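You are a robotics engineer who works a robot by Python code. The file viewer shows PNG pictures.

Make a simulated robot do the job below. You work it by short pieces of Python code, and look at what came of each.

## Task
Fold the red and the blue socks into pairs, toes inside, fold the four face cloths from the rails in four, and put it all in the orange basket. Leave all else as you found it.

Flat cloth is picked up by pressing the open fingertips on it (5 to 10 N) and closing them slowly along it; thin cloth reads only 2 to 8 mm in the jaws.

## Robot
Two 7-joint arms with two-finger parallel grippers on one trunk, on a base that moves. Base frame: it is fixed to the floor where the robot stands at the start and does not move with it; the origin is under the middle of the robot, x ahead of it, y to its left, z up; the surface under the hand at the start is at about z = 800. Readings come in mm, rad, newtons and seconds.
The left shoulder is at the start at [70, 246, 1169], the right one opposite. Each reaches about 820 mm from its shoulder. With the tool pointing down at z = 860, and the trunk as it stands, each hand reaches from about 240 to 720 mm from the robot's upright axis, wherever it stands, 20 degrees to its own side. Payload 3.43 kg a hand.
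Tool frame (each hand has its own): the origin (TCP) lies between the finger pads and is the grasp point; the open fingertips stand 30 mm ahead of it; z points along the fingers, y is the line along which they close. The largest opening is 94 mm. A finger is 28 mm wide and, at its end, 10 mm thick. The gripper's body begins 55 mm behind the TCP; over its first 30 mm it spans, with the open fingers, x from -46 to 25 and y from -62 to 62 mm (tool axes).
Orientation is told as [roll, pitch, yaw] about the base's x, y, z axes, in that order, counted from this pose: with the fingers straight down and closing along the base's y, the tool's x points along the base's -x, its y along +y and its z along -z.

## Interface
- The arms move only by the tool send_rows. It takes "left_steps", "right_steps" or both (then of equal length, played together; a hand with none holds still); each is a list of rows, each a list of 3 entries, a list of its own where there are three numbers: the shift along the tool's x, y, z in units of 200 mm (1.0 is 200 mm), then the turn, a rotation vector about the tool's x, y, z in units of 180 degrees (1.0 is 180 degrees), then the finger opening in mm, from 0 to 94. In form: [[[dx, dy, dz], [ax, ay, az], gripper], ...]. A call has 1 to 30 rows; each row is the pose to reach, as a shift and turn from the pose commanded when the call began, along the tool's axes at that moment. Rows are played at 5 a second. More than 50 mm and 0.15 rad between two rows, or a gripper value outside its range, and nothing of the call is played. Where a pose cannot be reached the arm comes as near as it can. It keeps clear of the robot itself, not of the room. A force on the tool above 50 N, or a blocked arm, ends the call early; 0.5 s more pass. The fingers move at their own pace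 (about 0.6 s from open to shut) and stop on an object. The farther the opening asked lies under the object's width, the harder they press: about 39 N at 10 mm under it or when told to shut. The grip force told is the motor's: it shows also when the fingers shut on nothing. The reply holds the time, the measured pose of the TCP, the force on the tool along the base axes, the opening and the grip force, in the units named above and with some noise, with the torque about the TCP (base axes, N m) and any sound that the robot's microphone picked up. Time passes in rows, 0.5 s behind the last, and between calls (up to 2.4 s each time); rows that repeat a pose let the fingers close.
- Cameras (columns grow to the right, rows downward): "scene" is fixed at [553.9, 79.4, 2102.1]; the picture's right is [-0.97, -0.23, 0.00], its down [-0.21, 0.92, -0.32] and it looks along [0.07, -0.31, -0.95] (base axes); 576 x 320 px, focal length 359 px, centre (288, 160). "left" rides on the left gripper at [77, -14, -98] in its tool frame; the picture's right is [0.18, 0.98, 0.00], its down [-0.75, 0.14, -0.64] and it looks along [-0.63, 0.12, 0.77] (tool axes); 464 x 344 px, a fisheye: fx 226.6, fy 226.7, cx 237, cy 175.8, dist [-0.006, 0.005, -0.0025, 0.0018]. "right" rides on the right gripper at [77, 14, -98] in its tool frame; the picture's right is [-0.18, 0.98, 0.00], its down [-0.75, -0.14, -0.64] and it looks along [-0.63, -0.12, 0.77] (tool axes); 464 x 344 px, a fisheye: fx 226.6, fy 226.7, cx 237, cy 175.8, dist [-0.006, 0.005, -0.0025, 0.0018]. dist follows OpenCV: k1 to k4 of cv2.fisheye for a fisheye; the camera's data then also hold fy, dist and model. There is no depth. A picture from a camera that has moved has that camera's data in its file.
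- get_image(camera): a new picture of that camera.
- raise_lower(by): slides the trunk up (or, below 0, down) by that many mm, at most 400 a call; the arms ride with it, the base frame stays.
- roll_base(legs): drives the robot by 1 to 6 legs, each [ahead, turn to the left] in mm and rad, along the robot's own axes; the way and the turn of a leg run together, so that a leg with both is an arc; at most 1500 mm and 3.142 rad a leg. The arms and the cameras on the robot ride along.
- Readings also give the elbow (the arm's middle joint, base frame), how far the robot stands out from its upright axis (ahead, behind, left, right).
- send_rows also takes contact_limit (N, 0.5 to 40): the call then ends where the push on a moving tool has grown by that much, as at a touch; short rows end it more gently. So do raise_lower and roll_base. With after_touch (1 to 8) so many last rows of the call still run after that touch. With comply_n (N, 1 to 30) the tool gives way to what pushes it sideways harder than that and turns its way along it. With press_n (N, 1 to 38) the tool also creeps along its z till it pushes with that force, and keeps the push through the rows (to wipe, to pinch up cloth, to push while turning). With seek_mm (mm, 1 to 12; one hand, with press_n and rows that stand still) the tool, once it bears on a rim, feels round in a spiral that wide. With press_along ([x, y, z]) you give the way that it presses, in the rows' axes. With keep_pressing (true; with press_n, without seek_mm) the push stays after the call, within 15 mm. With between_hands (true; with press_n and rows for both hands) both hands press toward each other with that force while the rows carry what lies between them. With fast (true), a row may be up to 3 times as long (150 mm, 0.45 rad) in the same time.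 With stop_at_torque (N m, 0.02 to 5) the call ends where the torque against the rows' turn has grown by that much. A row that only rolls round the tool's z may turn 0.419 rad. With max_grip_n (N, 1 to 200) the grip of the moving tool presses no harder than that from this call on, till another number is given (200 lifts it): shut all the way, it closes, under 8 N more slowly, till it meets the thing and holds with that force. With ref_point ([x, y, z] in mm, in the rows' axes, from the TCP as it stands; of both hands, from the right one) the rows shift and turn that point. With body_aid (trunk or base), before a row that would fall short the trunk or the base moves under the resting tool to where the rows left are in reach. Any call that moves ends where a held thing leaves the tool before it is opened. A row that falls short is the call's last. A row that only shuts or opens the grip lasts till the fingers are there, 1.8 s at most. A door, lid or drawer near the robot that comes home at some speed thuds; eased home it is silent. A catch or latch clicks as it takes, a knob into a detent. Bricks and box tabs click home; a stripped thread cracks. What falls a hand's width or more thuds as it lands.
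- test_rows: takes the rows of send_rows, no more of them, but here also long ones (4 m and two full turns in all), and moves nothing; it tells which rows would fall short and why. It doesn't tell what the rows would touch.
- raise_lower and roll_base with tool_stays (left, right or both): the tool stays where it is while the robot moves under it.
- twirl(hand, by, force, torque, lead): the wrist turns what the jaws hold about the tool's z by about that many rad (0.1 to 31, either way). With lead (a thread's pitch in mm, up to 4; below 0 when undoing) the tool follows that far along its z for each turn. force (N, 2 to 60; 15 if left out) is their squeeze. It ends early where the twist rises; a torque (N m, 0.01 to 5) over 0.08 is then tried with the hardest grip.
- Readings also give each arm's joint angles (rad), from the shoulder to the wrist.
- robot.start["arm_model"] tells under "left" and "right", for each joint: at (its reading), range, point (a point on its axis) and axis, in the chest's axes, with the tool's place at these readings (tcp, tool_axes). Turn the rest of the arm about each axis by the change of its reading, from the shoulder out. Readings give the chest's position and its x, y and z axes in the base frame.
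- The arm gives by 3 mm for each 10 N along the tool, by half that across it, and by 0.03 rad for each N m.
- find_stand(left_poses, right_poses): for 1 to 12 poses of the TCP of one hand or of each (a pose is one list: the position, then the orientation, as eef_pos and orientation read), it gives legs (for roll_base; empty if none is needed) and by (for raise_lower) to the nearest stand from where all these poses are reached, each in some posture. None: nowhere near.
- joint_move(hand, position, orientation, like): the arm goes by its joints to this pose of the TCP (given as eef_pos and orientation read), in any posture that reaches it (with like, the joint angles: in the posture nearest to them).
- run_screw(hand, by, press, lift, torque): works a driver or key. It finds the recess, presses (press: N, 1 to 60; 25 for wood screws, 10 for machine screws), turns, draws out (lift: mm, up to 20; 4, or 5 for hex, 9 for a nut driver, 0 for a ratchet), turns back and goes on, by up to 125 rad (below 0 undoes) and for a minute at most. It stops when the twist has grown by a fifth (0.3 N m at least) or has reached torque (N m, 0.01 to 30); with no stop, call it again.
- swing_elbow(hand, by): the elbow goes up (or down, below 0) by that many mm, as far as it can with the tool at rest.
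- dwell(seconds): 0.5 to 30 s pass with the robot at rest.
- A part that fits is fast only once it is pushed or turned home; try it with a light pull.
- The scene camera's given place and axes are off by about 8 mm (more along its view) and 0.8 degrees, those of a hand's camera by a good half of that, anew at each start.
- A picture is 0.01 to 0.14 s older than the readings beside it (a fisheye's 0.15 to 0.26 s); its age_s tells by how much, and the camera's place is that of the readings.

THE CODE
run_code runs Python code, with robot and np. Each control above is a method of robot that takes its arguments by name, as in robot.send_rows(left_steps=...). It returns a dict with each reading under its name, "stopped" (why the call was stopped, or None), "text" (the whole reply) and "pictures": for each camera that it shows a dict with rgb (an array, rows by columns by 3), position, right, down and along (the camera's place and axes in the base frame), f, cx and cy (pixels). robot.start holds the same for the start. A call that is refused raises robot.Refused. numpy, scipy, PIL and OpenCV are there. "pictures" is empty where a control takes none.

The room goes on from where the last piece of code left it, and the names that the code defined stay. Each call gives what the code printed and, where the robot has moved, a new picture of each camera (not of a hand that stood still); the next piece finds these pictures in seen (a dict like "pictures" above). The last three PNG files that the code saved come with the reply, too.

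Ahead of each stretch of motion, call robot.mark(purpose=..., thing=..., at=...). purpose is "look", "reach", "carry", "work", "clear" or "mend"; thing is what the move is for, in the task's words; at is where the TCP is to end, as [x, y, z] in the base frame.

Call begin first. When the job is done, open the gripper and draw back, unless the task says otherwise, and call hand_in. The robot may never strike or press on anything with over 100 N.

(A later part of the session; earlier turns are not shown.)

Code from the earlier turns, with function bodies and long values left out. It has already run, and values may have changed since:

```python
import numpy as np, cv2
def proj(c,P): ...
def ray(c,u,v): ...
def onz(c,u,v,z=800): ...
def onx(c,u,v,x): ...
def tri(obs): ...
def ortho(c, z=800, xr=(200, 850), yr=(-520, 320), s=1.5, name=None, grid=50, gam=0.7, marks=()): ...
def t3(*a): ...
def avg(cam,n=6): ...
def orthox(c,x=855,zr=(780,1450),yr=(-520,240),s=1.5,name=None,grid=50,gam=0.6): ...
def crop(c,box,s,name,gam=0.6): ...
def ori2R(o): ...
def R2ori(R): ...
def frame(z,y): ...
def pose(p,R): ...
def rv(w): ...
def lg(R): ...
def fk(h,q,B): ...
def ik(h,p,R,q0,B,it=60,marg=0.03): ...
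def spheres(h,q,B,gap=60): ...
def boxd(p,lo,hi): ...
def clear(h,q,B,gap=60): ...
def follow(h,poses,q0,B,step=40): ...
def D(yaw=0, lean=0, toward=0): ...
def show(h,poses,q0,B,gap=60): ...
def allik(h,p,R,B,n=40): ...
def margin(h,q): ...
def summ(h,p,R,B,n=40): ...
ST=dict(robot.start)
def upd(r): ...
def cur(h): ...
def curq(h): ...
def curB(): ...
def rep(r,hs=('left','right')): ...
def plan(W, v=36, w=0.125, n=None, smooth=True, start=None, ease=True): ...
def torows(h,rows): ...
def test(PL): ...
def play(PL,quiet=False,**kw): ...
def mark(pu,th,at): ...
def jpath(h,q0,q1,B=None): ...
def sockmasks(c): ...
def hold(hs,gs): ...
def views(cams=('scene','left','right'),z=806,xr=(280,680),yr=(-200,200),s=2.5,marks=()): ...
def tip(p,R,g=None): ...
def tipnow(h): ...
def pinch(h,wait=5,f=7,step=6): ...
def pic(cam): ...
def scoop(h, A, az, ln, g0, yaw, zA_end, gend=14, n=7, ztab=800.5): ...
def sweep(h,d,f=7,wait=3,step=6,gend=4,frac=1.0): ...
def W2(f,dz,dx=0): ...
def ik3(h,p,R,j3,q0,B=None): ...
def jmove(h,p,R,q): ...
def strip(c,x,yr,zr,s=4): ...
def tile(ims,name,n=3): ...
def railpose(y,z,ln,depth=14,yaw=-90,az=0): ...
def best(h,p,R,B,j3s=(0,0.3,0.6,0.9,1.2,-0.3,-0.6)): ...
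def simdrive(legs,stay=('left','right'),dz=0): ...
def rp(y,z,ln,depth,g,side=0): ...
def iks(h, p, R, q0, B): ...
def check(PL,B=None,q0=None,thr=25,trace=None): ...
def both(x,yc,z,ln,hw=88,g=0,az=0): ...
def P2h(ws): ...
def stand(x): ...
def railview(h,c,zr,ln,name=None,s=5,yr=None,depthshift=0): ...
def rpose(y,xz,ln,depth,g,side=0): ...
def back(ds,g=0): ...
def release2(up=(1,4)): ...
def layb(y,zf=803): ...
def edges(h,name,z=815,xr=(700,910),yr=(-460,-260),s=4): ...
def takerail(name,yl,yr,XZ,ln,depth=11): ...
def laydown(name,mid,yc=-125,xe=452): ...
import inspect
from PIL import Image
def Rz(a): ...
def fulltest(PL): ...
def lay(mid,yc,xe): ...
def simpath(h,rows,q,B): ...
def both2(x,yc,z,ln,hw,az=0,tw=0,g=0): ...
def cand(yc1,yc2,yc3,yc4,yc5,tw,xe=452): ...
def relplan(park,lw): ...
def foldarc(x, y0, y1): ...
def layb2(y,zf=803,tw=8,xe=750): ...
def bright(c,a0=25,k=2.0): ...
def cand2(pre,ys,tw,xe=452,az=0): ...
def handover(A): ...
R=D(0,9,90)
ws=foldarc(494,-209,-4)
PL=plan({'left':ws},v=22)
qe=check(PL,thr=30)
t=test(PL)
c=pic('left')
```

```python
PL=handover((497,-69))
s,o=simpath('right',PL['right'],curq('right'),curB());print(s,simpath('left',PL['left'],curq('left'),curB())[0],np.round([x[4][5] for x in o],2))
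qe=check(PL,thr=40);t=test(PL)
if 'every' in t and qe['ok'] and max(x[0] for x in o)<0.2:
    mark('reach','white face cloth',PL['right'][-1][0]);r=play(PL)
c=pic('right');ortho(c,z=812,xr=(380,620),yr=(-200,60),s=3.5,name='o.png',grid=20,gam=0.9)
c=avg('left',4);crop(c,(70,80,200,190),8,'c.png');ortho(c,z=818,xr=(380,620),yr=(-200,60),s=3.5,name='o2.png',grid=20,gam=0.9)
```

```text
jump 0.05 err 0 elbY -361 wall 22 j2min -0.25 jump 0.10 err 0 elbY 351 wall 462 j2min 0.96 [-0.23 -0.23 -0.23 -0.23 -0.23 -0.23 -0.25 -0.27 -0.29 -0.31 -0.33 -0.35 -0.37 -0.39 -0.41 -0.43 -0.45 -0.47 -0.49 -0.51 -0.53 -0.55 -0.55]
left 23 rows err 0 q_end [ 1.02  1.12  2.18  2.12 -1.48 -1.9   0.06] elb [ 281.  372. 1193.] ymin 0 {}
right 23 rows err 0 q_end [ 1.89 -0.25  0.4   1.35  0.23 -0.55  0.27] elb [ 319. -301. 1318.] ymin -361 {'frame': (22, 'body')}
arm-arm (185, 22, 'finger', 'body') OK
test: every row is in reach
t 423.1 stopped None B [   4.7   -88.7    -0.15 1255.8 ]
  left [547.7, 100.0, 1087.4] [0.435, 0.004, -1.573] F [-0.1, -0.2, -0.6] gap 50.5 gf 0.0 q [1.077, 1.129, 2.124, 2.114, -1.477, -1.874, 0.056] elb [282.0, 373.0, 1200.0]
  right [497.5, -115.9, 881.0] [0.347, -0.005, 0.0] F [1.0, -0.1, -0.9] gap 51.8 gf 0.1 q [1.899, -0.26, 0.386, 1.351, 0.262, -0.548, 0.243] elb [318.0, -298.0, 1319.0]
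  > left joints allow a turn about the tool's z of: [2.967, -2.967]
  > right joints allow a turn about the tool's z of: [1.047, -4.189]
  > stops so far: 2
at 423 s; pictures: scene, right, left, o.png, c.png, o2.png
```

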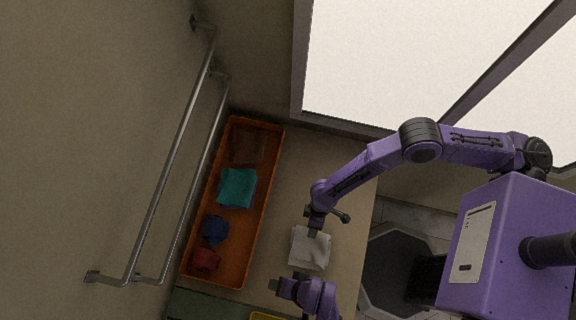

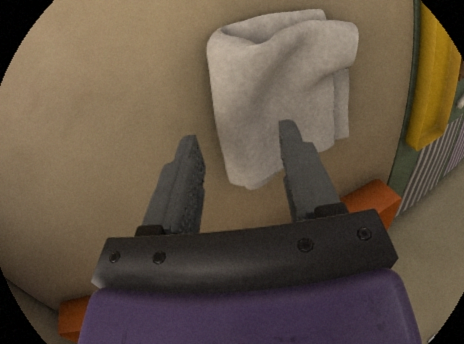

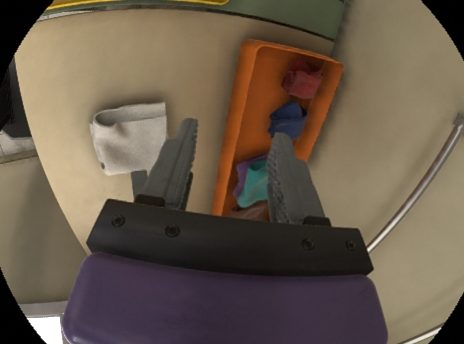

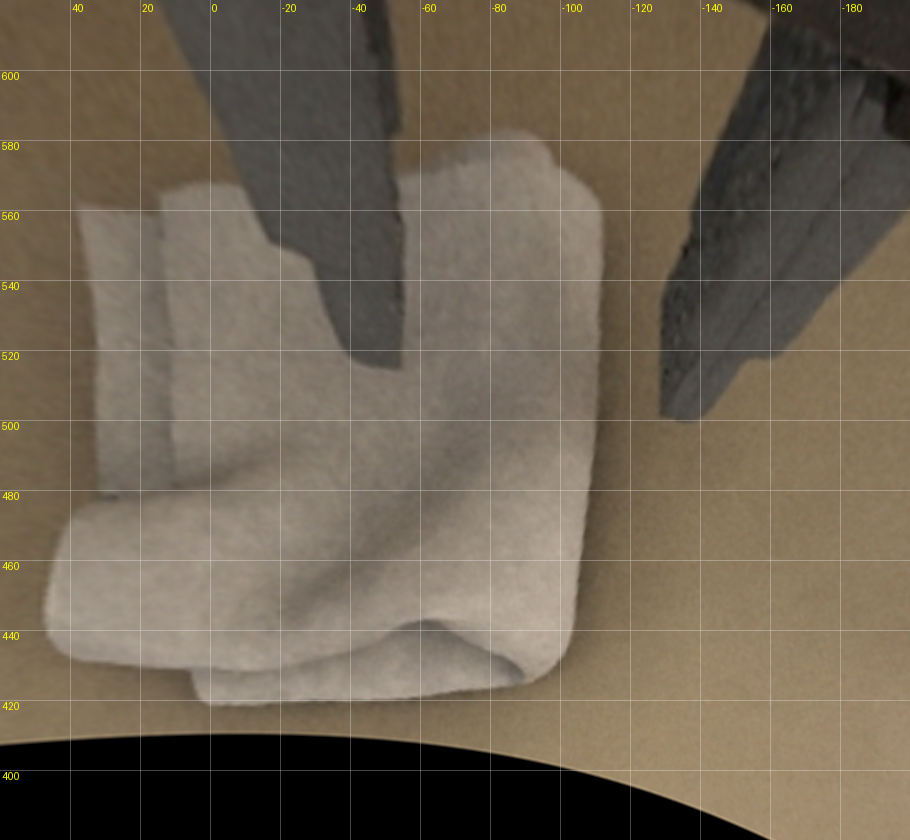

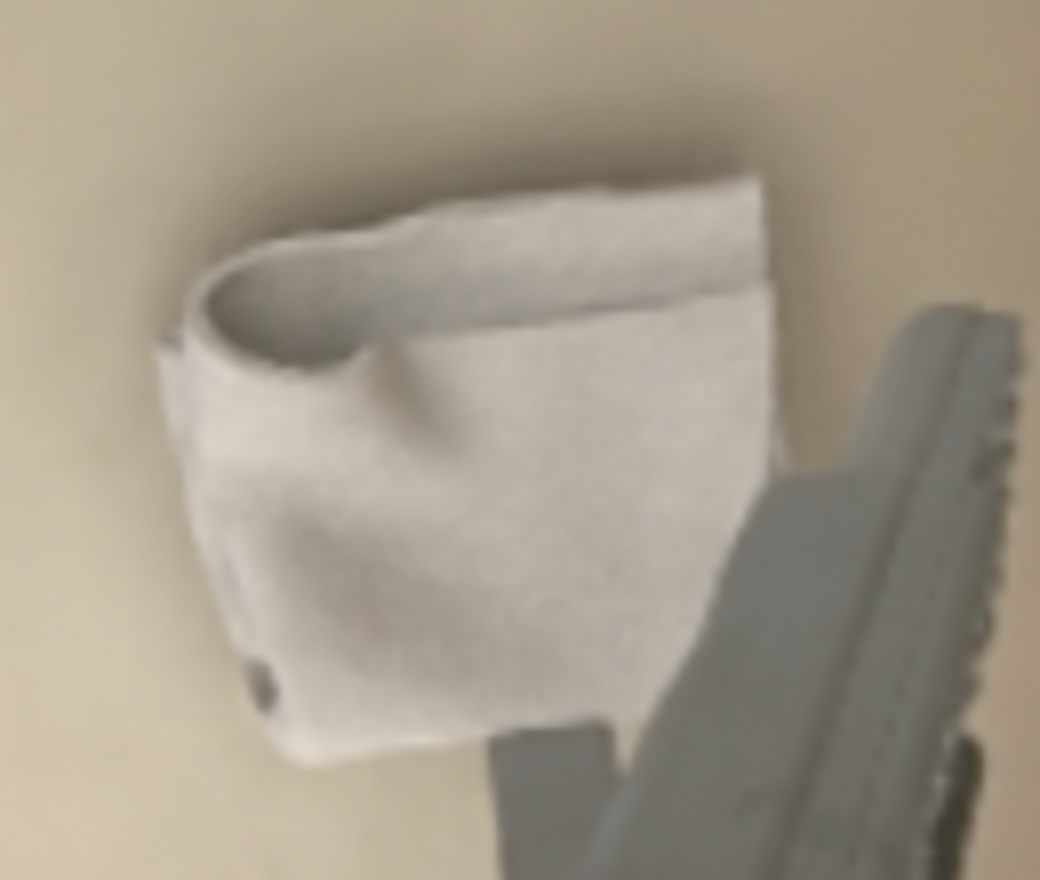

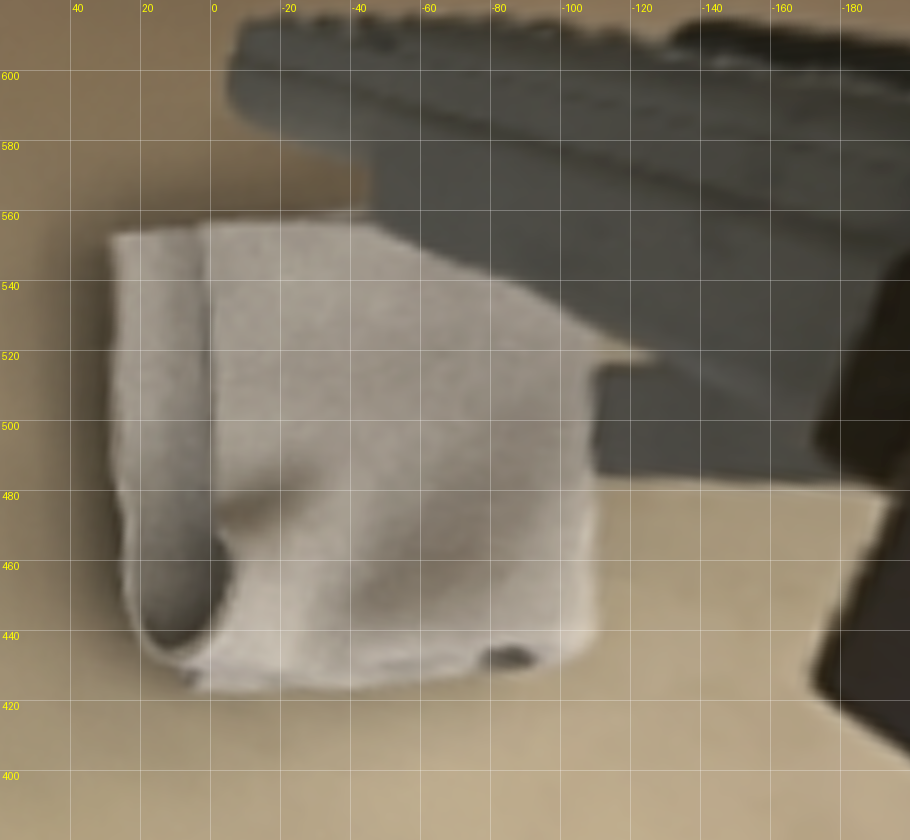

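```python
R,p0,rows=scoop('right',(498,-69),90,20,55,0,811,gend=20,n=6)
P2=plan({'right':[tip(p0,R,55)]},v=15)['right']
PL={'right':P2+rows}
qe=check(PL,thr=10);t=test(PL)
if 'every' in t and qe['ok']:
    mark('reach','white face cloth',rows[-1][0]);r=play(PL)
c=pic('right');crop(c,(130,0,464,230),3,'c.png')
p=tipnow('right')
P3=plan({'right':[tip((p[0],p[1]+9,870),D(0,14,90),0),tip((505,-105,960),D(-20,10,70),0),tip((560,-300,1025),D(-90,16),0)]},v=28)
s,o3=simpath('right',P3['right'],curq('right'),curB());print(s,o3[-1][4])
B0=curB();q=o3[-1][4]
B=[B0[0]+133*np.cos(B0[2]),B0[1]+133*np.sin(B0[2]),B0[2],B0[3]]
P,Rr=fk('right',q,B)[:2];print('hand after drive',(P+30*Rr[:,2]).round(),'left',fk('left',curq('left'),B)[0].round(),{k:v for k,v in clear('right',q,B,0).items() if v[0]<90})
for tw in (0,4):
    ws=layb2(-352,zf=826,tw=tw,xe=757);ws[0]=tip((775,-340,1014),D(-90,32,tw),0)
    P4=plan({'right':ws},v=24,start={'right':(P,Rr,0)})
    s,o=simpath('right',P4['right'],q,B);print(tw,s)
    print('   j6',np.round([x[4][5] for x in o],2));print('   j2',np.round([x[4][1] for x in o],2));print('   j5',np.round([x[4][4] for x in o],2))
    check(P4,B=B,q0={'right':q,'left':curq('left')},thr=50)
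```

```text
right 14 rows err 0 q_end [ 1.7  -0.26  0.45  1.17 -0.02 -0.55  0.44] elb [ 325. -296. 1264.] ymin -298 {}
arm-arm (182, 10, 'body', 'fore') OK
test: every row is in reach
t 426.5 stopped None B [   3.8   -88.7    -0.15 1255.1 ]
  right [498.7, -88.8, 839.7] [0.353, 0.0, -0.005] F [1.6, -1.6, 8.4] gap 9.6 gf 38.2 q [1.724, -0.293, 0.412, 1.182, 0.101, -0.55, 0.374] elb [323.0, -289.0, 1270.0]
  > right joints allow a turn about the tool's z of: [0.873, -4.014]
  > stops so far: 2
jump 0.13 err 0 elbY -309 wall 72 j2min -0.36 [ 2.46 -0.21  0.14  1.67  0.23 -0.57  1.75]
hand after drive [ 691. -320. 1025.] left [ 678.   80. 1088.] {'wallR': (70, 'upper'), 'frame': (52, 'upper')}
0 jump 0.10 err 0 elbY -353 wall 52 j2min -0.20
   j6 [-0.54 -0.46 -0.36 -0.26 -0.18 -0.11 -0.03 -0.03 -0.01  0.04  0.06  0.06  0.04  0.01 -0.  ]
   j2 [-0.2  -0.2  -0.19 -0.18 -0.17 -0.16 -0.16 -0.17 -0.17 -0.17 -0.17 -0.17 -0.17 -0.17 -0.17]
   j5 [0.22 0.2  0.17 0.14 0.12 0.1  0.08 0.08 0.07 0.06 0.05 0.05 0.06 0.07 0.07]
right 15 rows err 0 q_end [ 1.87 -0.17  0.04  1.34  0.07 -0.    1.54] elb [ 454. -353. 1310.] ymin -353 {'rimN': (39, 'finger'), 'rail1': (48, 'body')}
arm-arm (247, 0, 'body', 'cam') OK
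4 jump 0.10 err 0 elbY -376 wall 38 j2min -0.20
   j6 [-0.54 -0.46 -0.36 -0.26 -0.18 -0.11 -0.03 -0.03 -0.02  0.03  0.05  0.05  0.04  0.01 -0.  ]
   j2 [-0.2  -0.18 -0.16 -0.13 -0.11 -0.09 -0.08 -0.08 -0.09 -0.08 -0.08 -0.09 -0.1  -0.11 -0.11]
   j5 [0.22 0.2  0.17 0.14 0.12 0.09 0.06 0.06 0.05 0.04 0.04 0.04 0.05 0.06 0.06]
right 15 rows err 0 q_end [ 1.86 -0.11  0.09  1.34  0.06 -0.    1.48] elb [ 454. -370. 1310.] ymin -376 {'frame': (38, 'upper'), 'rimN': (39, 'finger'), 'rail1': (48, 'body')}
arm-arm (247, 0, 'body', 'cam') OK
at 427 s; pictures: scene, right, c.png
```

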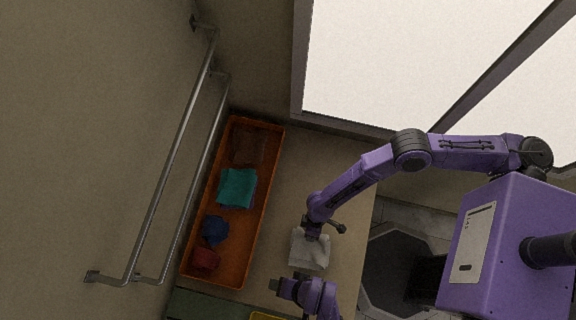

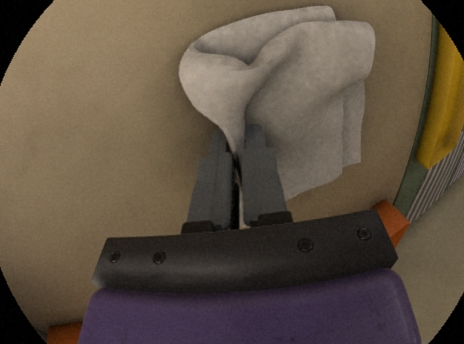

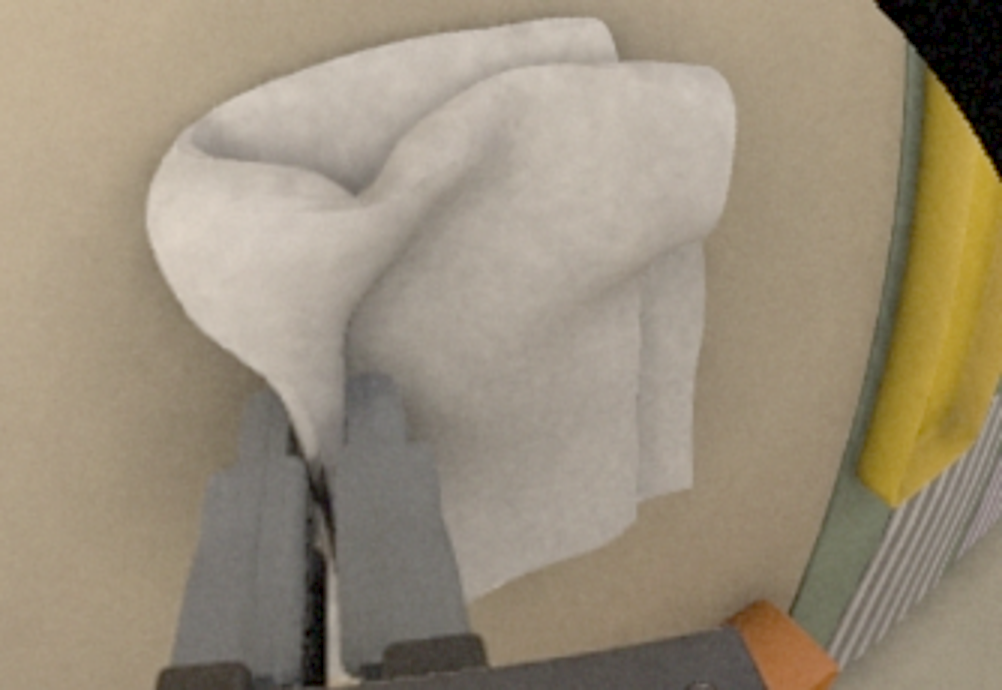

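```python
def layb3(y,d=23,xe=757):
    return [tip((775,y+10,1002+d*.5),D(-90,28),0),tip((834,y,965+d),D(-90,38),0),tip((846,y,928+d),D(-90,38),0),tip((817,y,895+d),D(-90,36),0),tip((781,y,858+d),D(-90,32),0),tip((xe,y,822+d),D(-90,27),0)]
for dr in (80,95):
    B=[B0[0]+dr*np.cos(B0[2]),B0[1]+dr*np.sin(B0[2]),B0[2],B0[3]]
    P,Rr=fk('right',q,B)[:2]
    P4=plan({'right':layb3(-352)},v=24,start={'right':(P,Rr,0)})
    s,o=simpath('right',P4['right'],q,B);print(dr,s)
    print('   j6',np.round([x[4][5] for x in o],2));print('   j4',np.round([x[4][3] for x in o],2));print('   j5',np.round([x[4][4] for x in o],2))
    check(P4,B=B,q0={'right':q,'left':curq('left')},thr=50)
```

```text
80 jump 0.14 err 0 elbY -351 wall 60 j2min -0.20
   j6 [-0.57 -0.56 -0.56 -0.55 -0.55 -0.55 -0.52 -0.47 -0.4  -0.43 -0.44 -0.36 -0.31 -0.28 -0.28 -0.31 -0.33]
   j4 [1.64 1.56 1.47 1.38 1.29 1.18 1.08 0.96 0.88 0.74 0.66 0.79 0.88 0.95 0.97 0.96 0.95]
   j5 [0.22 0.22 0.21 0.2  0.2  0.19 0.18 0.17 0.15 0.15 0.15 0.14 0.13 0.13 0.13 0.13 0.13]
right 17 rows err 0 q_end [ 1.71 -0.16 -0.    0.95  0.13 -0.33  1.63] elb [ 407. -350. 1265.] ymin -351 {'rimN': (41, 'finger'), 'rail1': (39, 'body')}
arm-arm (247, 0, 'body', 'cam') OK
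95 jump 0.11 err 0 elbY -351 wall 58 j2min -0.20
   j6 [-0.57 -0.55 -0.54 -0.52 -0.5  -0.49 -0.44 -0.38 -0.33 -0.35 -0.33 -0.26 -0.23 -0.21 -0.21 -0.24 -0.26]
   j4 [1.64 1.57 1.49 1.41 1.33 1.24 1.15 1.05 0.98 0.87 0.84 0.95 1.02 1.07 1.08 1.07 1.06]
   j5 [0.22 0.21 0.21 0.2  0.19 0.18 0.17 0.15 0.14 0.14 0.14 0.12 0.12 0.11 0.11 0.12 0.12]
right 17 rows err 0 q_end [ 1.76 -0.17  0.01  1.06  0.12 -0.26  1.61] elb [ 421. -351. 1279.] ymin -351 {'rimN': (41, 'finger'), 'rail1': (40, 'body')}
arm-arm (247, 0, 'body', 'cam') OK
at 427 s; pictures: none, as the robot has not moved
```

```python
qe=check(P3,thr=30);t=test(P3)
if 'every' in t and qe['ok'] and max(x[0] for x in o3)<0.2:
    mark('carry','white face cloth',(743,-352,872));r=play(P3)
    if not r['stopped'] and ST['right_finger_gap']>4:
        B,Q=simdrive([[95,0]],stay=())
        r=robot.roll_base(legs=[[95,0]]);rep(r)
c=pic('right');crop(c,(100,0,400,230),3,'c.png')
crop(bright(avg('scene',8),10,1.8),(215,105,315,195),10,'c2.png')
```

```text
right 17 rows err 0 q_end [ 2.46 -0.21  0.14  1.67  0.23 -0.57  1.75] elb [ 245. -309. 1456.] ymin -309 {}
arm-arm (119, 4, 'body', 'body') OK
test: every row is in reach
t 430.5 stopped None B [   4.6   -88.4    -0.15 1255.9 ]
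  right [552.2, -299.1, 1050.6] [0.279, -0.004, -1.567] F [-0.5, 0.2, -0.9] gap 8.7 gf 34.7 q [2.452, -0.223, 0.134, 1.665, 0.255, -0.562, 1.728] elb [247.0, -305.0, 1454.0]
  > right joints allow a turn about the tool's z of: [0.349, -5.76]
  > stops so far: 2
left [ 1.08  1.13  2.12  2.11 -1.48 -1.87  0.06] [ 641.   86. 1087.] elb [ 376.  359. 1200.]
right [ 2.45 -0.22  0.13  1.67  0.26 -0.56  1.73] [ 646. -313. 1051.] elb [ 341. -319. 1455.]
[  98.57 -102.38   -0.15 1255.9 ] {'left err': (0,), 'right err': (0,), 'right frame': (58, 'upper')}
t 432.5 stopped None B [  95.3  -102.2    -0.15 1255.9 ]
  left [638.3, 86.7, 1088.1] [0.436, -0.002, -1.571] F [0.3, 0.6, -0.2] gap 50.5 gf 0.1 q [1.075, 1.131, 2.126, 2.115, -1.48, -1.866, 0.054] elb [374.0, 359.0, 1200.0]
  right [643.6, -312.0, 1051.9] [0.281, -0.004, -1.565] F [-0.4, -0.1, -0.8] gap 8.7 gf 34.9 q [2.45, -0.225, 0.134, 1.665, 0.257, -0.564, 1.73] elb [341.0, -318.0, 1454.0]
  > stops so far: 2
at 434 s; pictures: scene, right, left, c.png, c2.png
```

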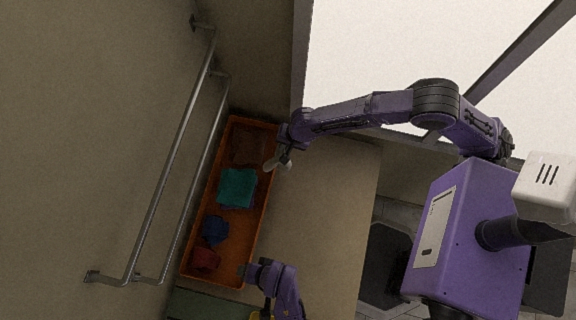

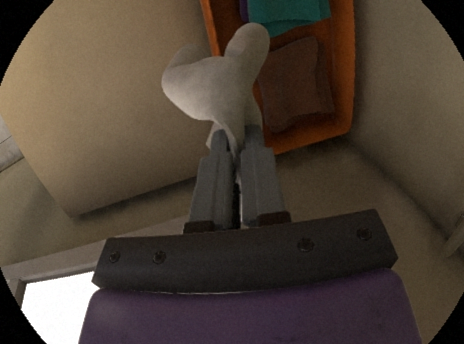

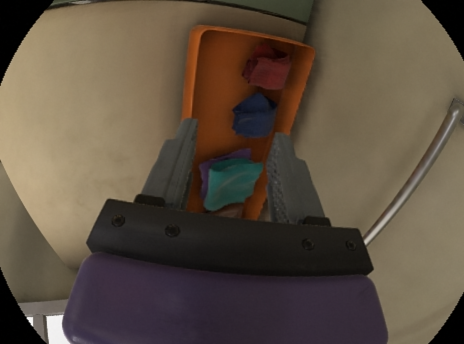

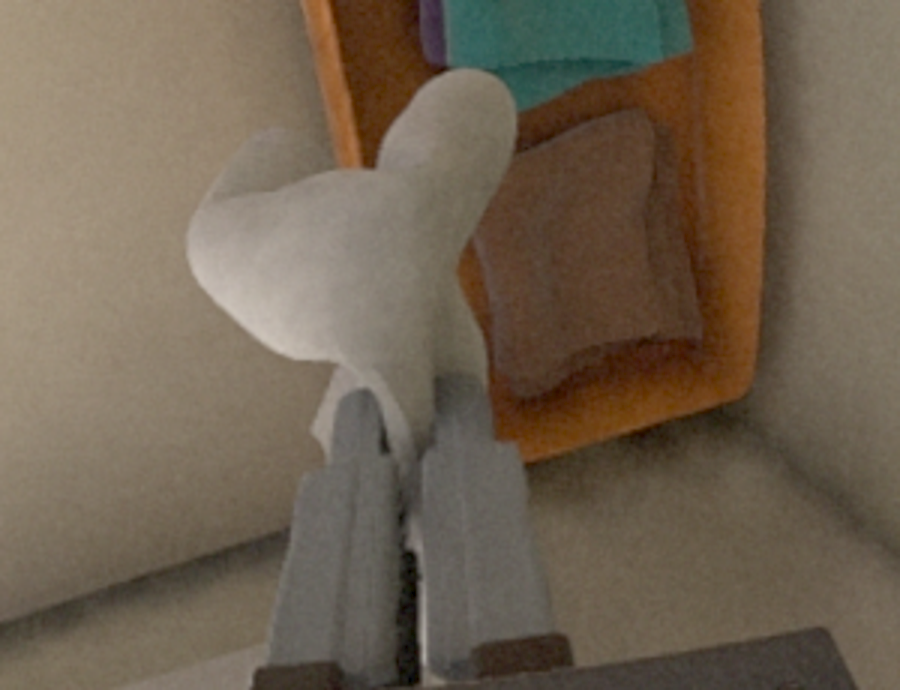

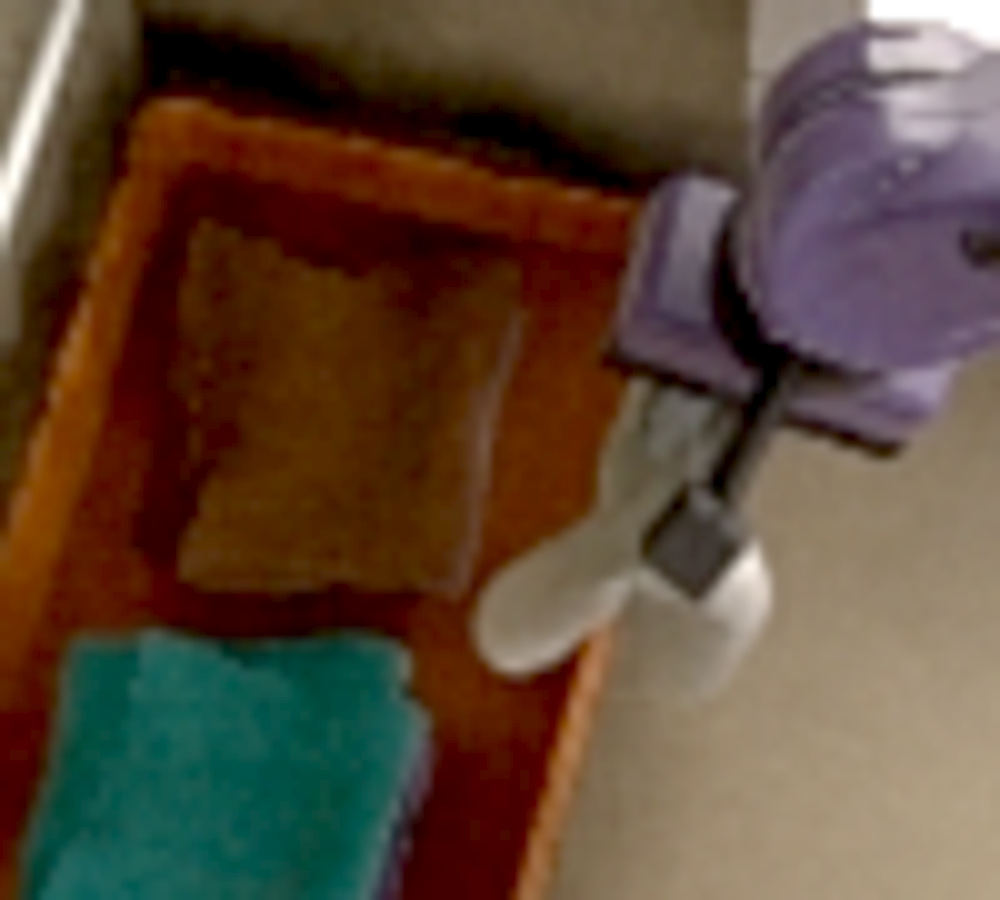

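```python
y=-354
ws=[tip((770,y+12,1020),D(-90,28),0),tip((834,y,1000),D(-90,38),0),tip((850,y,970),D(-90,39),0),tip((834,y,938),D(-90,39),0),tip((808,y,907),D(-90,37),0),tip((781,y,878),D(-90,33),0),tip((757,y,845),D(-90,28),0)]
PL=plan({'right':ws},v=24)
s,o=simpath('right',PL['right'],curq('right'),curB());print(s)
print('   j6',np.round([x[4][5] for x in o],2));print('   j4',np.round([x[4][3] for x in o],2))
qe=check(PL,thr=45);t=test(PL)
if 'every' in t and qe['ok'] and max(x[0] for x in o)<0.2:
    r=play(PL)
c=bright(avg('right',4),10,1.5);crop(c,(120,0,420,230),3,'c.png')
ortho(c,z=838,xr=(700,920),yr=(-460,-240),s=4,name='o.png',grid=20,gam=0.9)
ortho(bright(avg('scene',12),15,2.2),z=835,xr=(700,920),yr=(-460,-240),s=4,name='o2.png',grid=20,gam=0.9)
```

```text
jump 0.11 err 0 elbY -352 wall 58 j2min -0.22
   j6 [-0.56 -0.54 -0.53 -0.51 -0.5  -0.48 -0.43 -0.38 -0.36 -0.35 -0.28 -0.22 -0.17 -0.17 -0.18 -0.22 -0.23]
   j4 [1.64 1.57 1.49 1.41 1.32 1.23 1.13 1.03 0.93 0.83 0.89 0.95 1.02 1.06 1.08 1.07 1.06]
right 17 rows err 0 q_end [ 1.75 -0.16  0.    1.06  0.14 -0.23  1.57] elb [ 419. -351. 1279.] ymin -352 {'rimN': (40, 'finger'), 'rail1': (32, 'body')}
arm-arm (246, 0, 'body', 'cam') OK
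test: every row is in reach
t 440.2 stopped None B [  98.   -102.6    -0.15 1255.9 ]
  right [745.0, -354.4, 870.4] [0.489, -0.003, -1.573] F [-0.4, -1.1, 1.1] gap 8.4 gf 34.9 q [1.754, -0.178, -0.016, 1.066, 0.195, -0.227, 1.536] elb [421.0, -348.0, 1279.0]
  > right joints allow a turn about the tool's z of: [2.094, -5.585]
  > stops so far: 2
at 440 s; pictures: scene, right, c.png, o.png, o2.png
```

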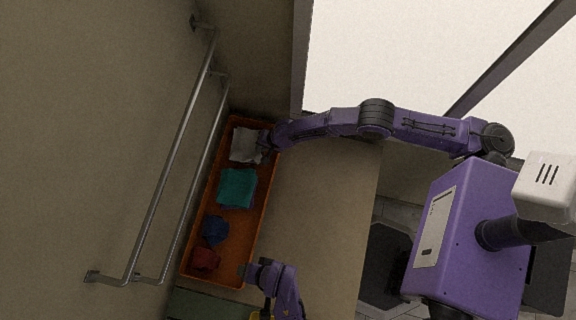

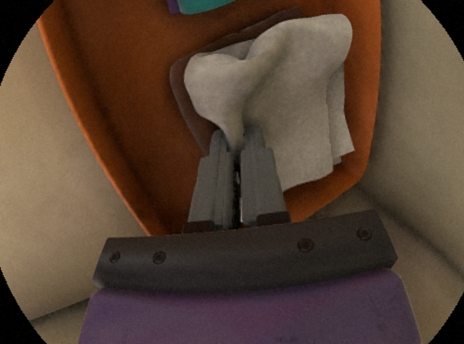

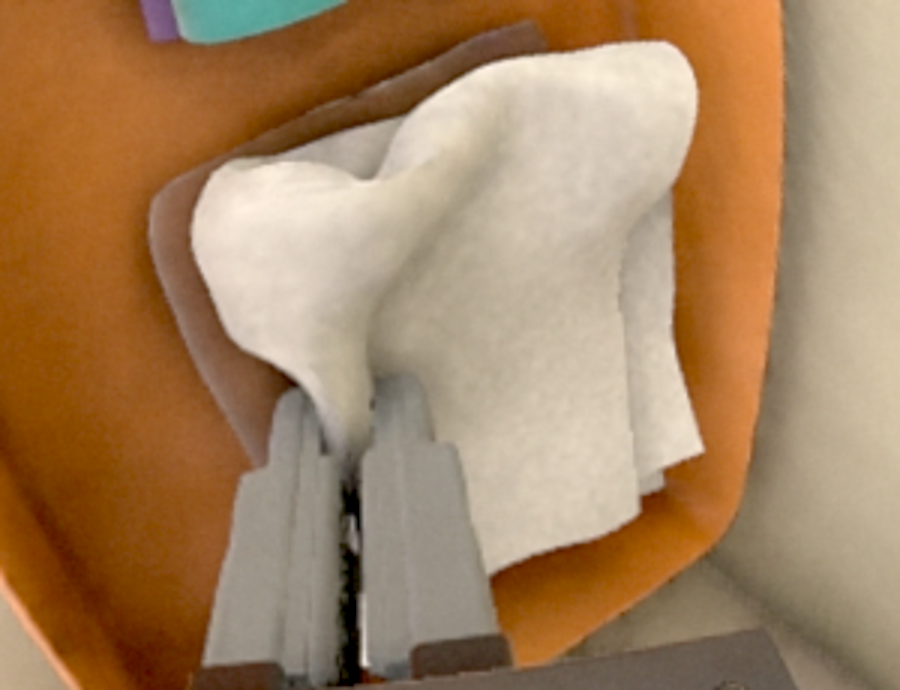

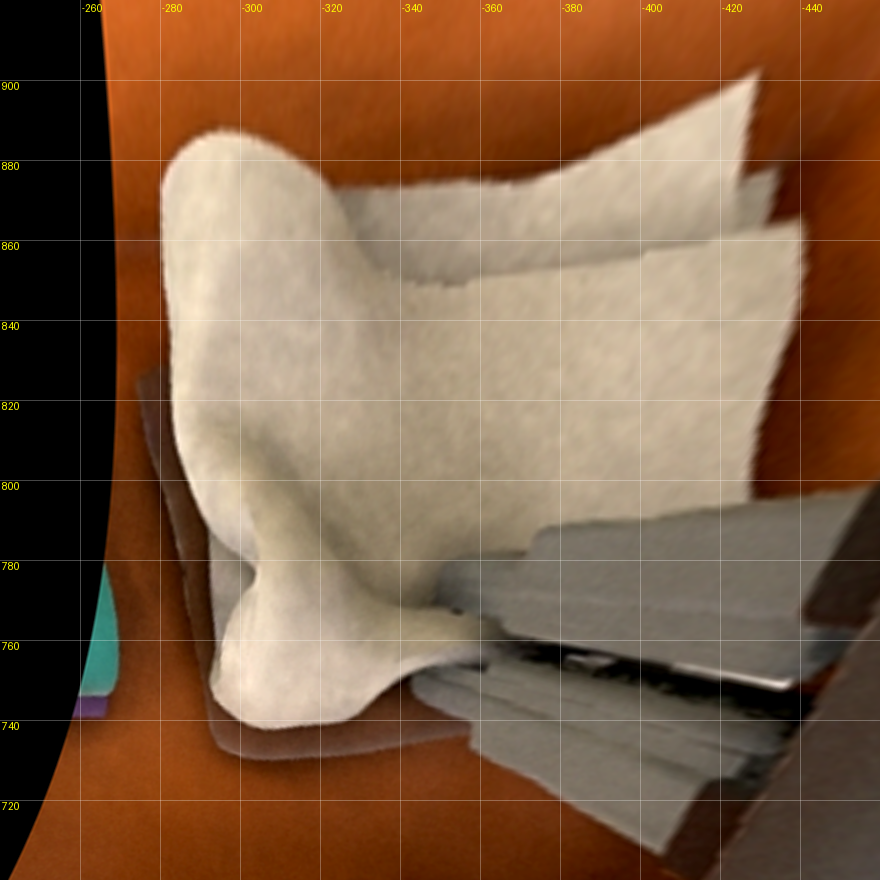

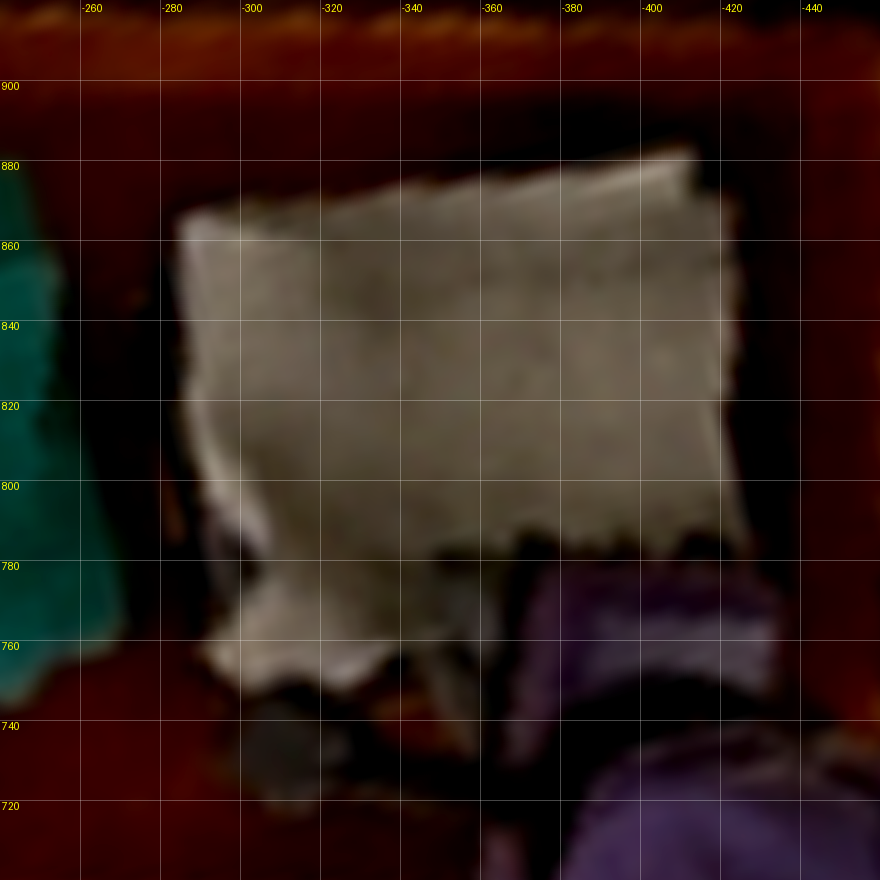

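```python
p=tipnow('right');R=cur('right')[1]
P1=[tip(p+[0,0,0],R,20),tip(p+[-1,0,4],R,30)]
W=[tip(p+[-16,0,28],D(-90,24),32),tip((725,-345,965),D(-90,16),55)]
PLa={'right':P1+plan({'right':W},v=20,start={'right':P1[-1]})['right']}
s,o=simpath('right',PLa['right'],curq('right'),curB());print(s,np.round([x[4][5] for x in o],2))
qa=check(PLa,thr=30);t=test(PLa)
if 'every' in t and max(x[0] for x in o)<0.2:
    mark('clear','white face cloth',PLa['right'][-1][0]);r=play(PLa)
c=bright(avg('right',4),10,1.5)
ortho(c,z=838,xr=(700,920),yr=(-460,-240),s=4,name='o.png',grid=20,gam=0.9)
crop(c,(160,0,400,220),4,'c.png')
ortho(bright(avg('scene',16),12,2.4),z=830,xr=(660,940),yr=(-480,180),s=1.9,name='o2.png',grid=50,gam=0.8)
```

```text
jump 0.07 err 0 elbY -348 wall 58 j2min -0.19 [-0.23 -0.22 -0.24 -0.3  -0.36 -0.42 -0.48 -0.55 -0.63 -0.65]
right 10 rows err 0 q_end [ 2.11 -0.19  0.03  1.26  0.29 -0.65  1.69] elb [ 395. -338. 1377.] ymin -348 {'rimN': (27, 'finger')}
arm-arm (287, 9, 'body', 'cam') OK
test: every row is in reach
t 442.8 stopped None B [  98.2  -102.6    -0.15 1255.9 ]
  right [717.3, -345.3, 993.8] [0.274, 0.002, -1.569] F [-0.1, -0.3, -0.9] gap 53.9 gf 0.0 q [2.108, -0.173, 0.049, 1.255, 0.244, -0.665, 1.716] elb [396.0, -344.0, 1377.0]
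  > right joints allow a turn about the tool's z of: [1.571, -5.585]
  > stops so far: 2
at 443 s; pictures: scene, right, o.png, c.png, o2.png
```

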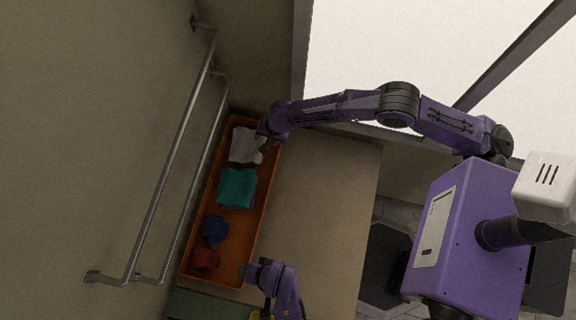

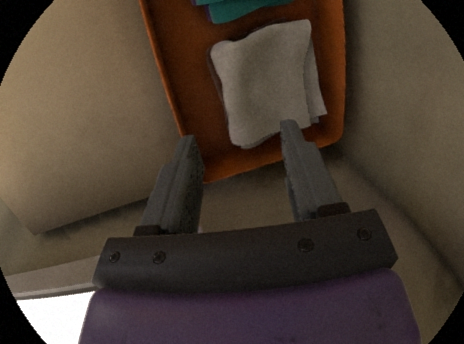

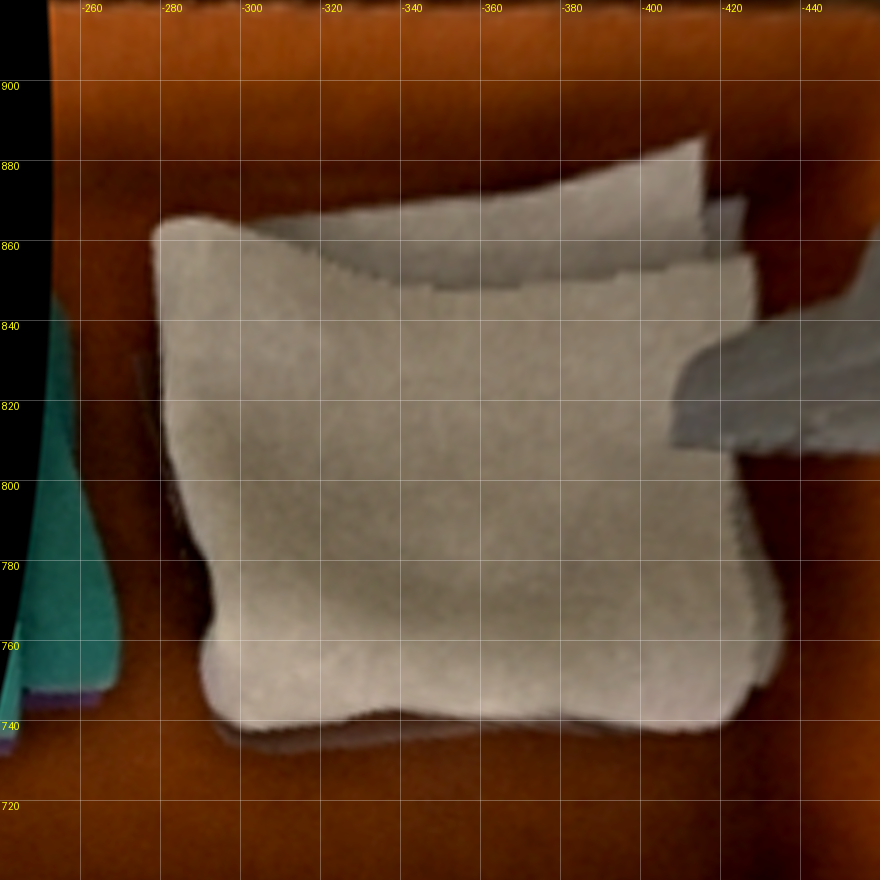

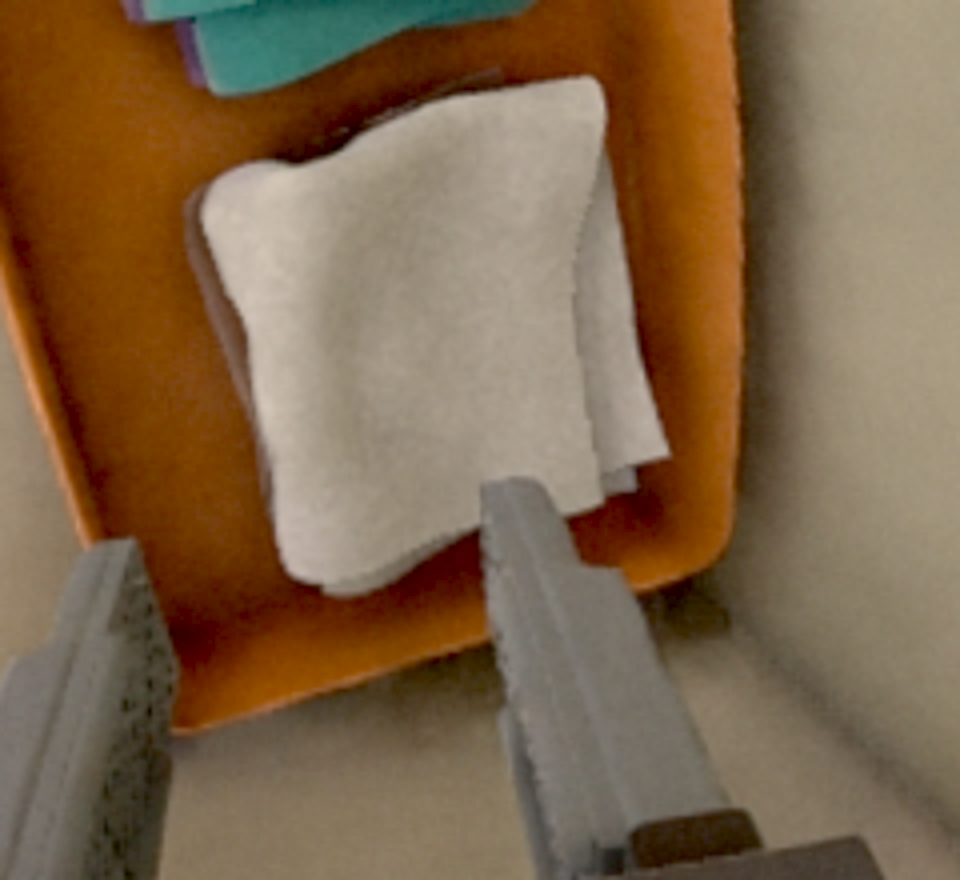

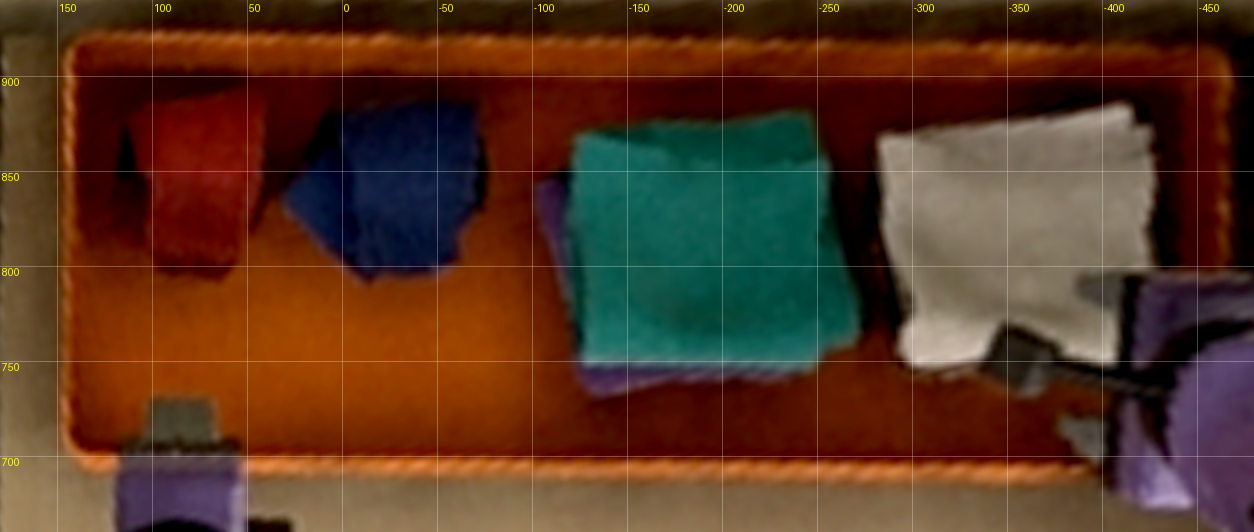

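```python
cl=avg('left',8);cr=avg('right',4);cs=avg('scene',16)
crop(bright(cl,10,1.7),(180,20,320,230),5,'c.png')
crop(bright(cs,12,2.4),(175,105,295,295),5,'c2.png')
# height of the white cloth's far-left and far-right corners: compare the two views on trial planes
def at(c,P,z):
    uv=proj(c,np.array(P,float));return onz(c,uv[0],uv[1],z)
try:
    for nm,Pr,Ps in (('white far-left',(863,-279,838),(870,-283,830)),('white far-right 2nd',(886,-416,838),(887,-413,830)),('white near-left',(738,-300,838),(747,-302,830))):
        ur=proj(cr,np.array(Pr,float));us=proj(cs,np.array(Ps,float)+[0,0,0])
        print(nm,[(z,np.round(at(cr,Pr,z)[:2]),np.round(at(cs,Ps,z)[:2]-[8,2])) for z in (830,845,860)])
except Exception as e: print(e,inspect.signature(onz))
```

```text
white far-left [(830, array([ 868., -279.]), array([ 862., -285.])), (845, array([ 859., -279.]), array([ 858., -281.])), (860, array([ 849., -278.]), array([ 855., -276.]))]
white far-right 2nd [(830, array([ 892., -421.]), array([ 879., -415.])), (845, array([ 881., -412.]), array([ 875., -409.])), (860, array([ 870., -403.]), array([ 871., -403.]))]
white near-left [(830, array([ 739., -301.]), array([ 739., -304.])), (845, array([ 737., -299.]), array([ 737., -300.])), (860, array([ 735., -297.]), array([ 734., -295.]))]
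at 443 s; pictures: c.png, c2.png
```

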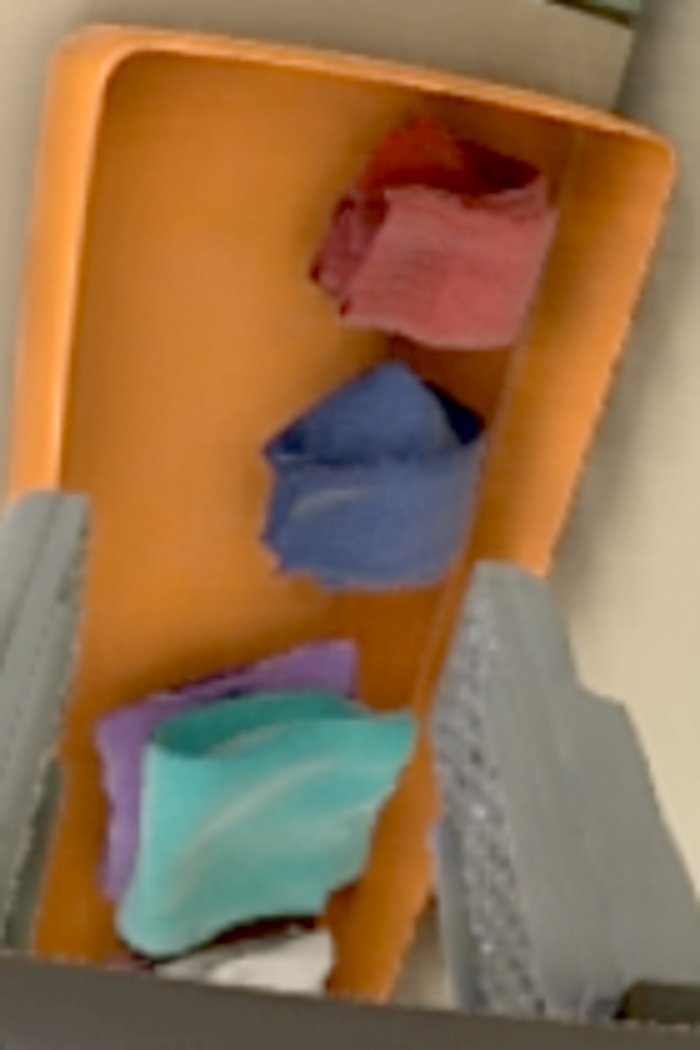

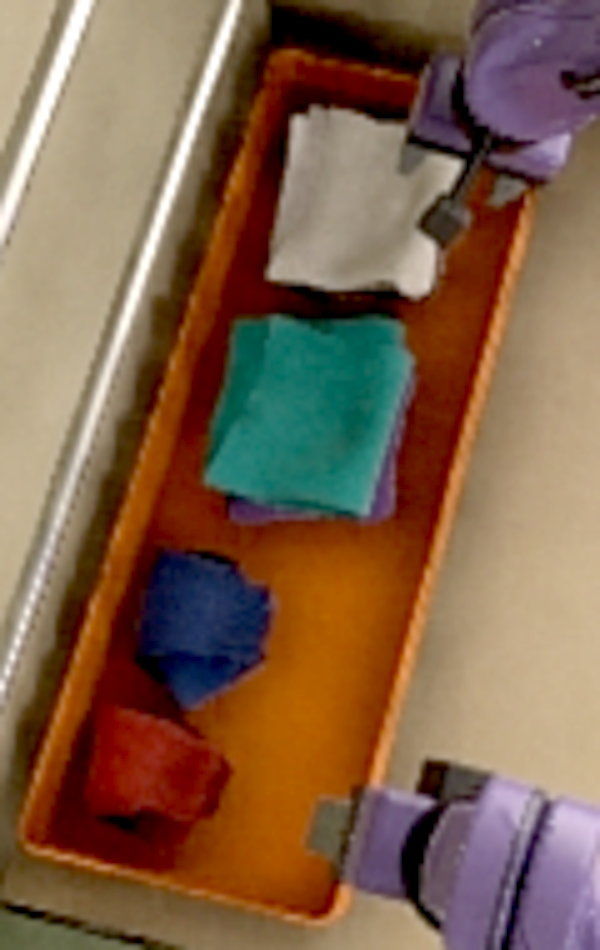

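```python
B,Q=simdrive([[-120,0]],stay=())
mark('clear','orange basket',fk('right',Q['right'],B)[0])
r=robot.roll_base(legs=[[-120,0]]);rep(r)
c=avg('scene',8);Image.fromarray((255*(c['rgb']/255.)**0.7).astype('uint8')).resize((1152,640),Image.LANCZOS).save('s.png')
c0=robot.start['pictures']['scene'];Image.fromarray((255*(c0['rgb']/255.)**0.7).astype('uint8')).resize((1152,640),Image.LANCZOS).save('s0.png')
```

```text
left [ 1.07  1.13  2.13  2.12 -1.48 -1.87  0.05] [ 522.  104. 1087.] elb [ 256.  377. 1200.]
right [ 2.11 -0.17  0.05  1.25  0.24 -0.67  1.72] [ 598. -327.  994.] elb [ 277. -326. 1377.]
[ -20.51  -85.04   -0.15 1255.9 ] {'left err': (0,), 'right err': (0,)}
t 444.9 stopped None B [ -15.7   -85.8    -0.15 1255.9 ]
  left [526.9, 103.7, 1086.2] [0.433, 0.0, -1.569] F [0.2, 0.4, -0.3] gap 50.5 gf 0.1 q [1.073, 1.131, 2.126, 2.115, -1.48, -1.866, 0.054] elb [259.0, 377.0, 1200.0]
  right [603.2, -328.1, 992.8] [0.272, 0.004, -1.567] F [-0.5, 0.1, -0.2] gap 53.9 gf 0.0 q [2.108, -0.173, 0.049, 1.257, 0.244, -0.661, 1.716] elb [281.0, -327.0, 1376.0]
  > stops so far: 2
at 445 s; pictures: scene, right, left, s.png, s0.png
```

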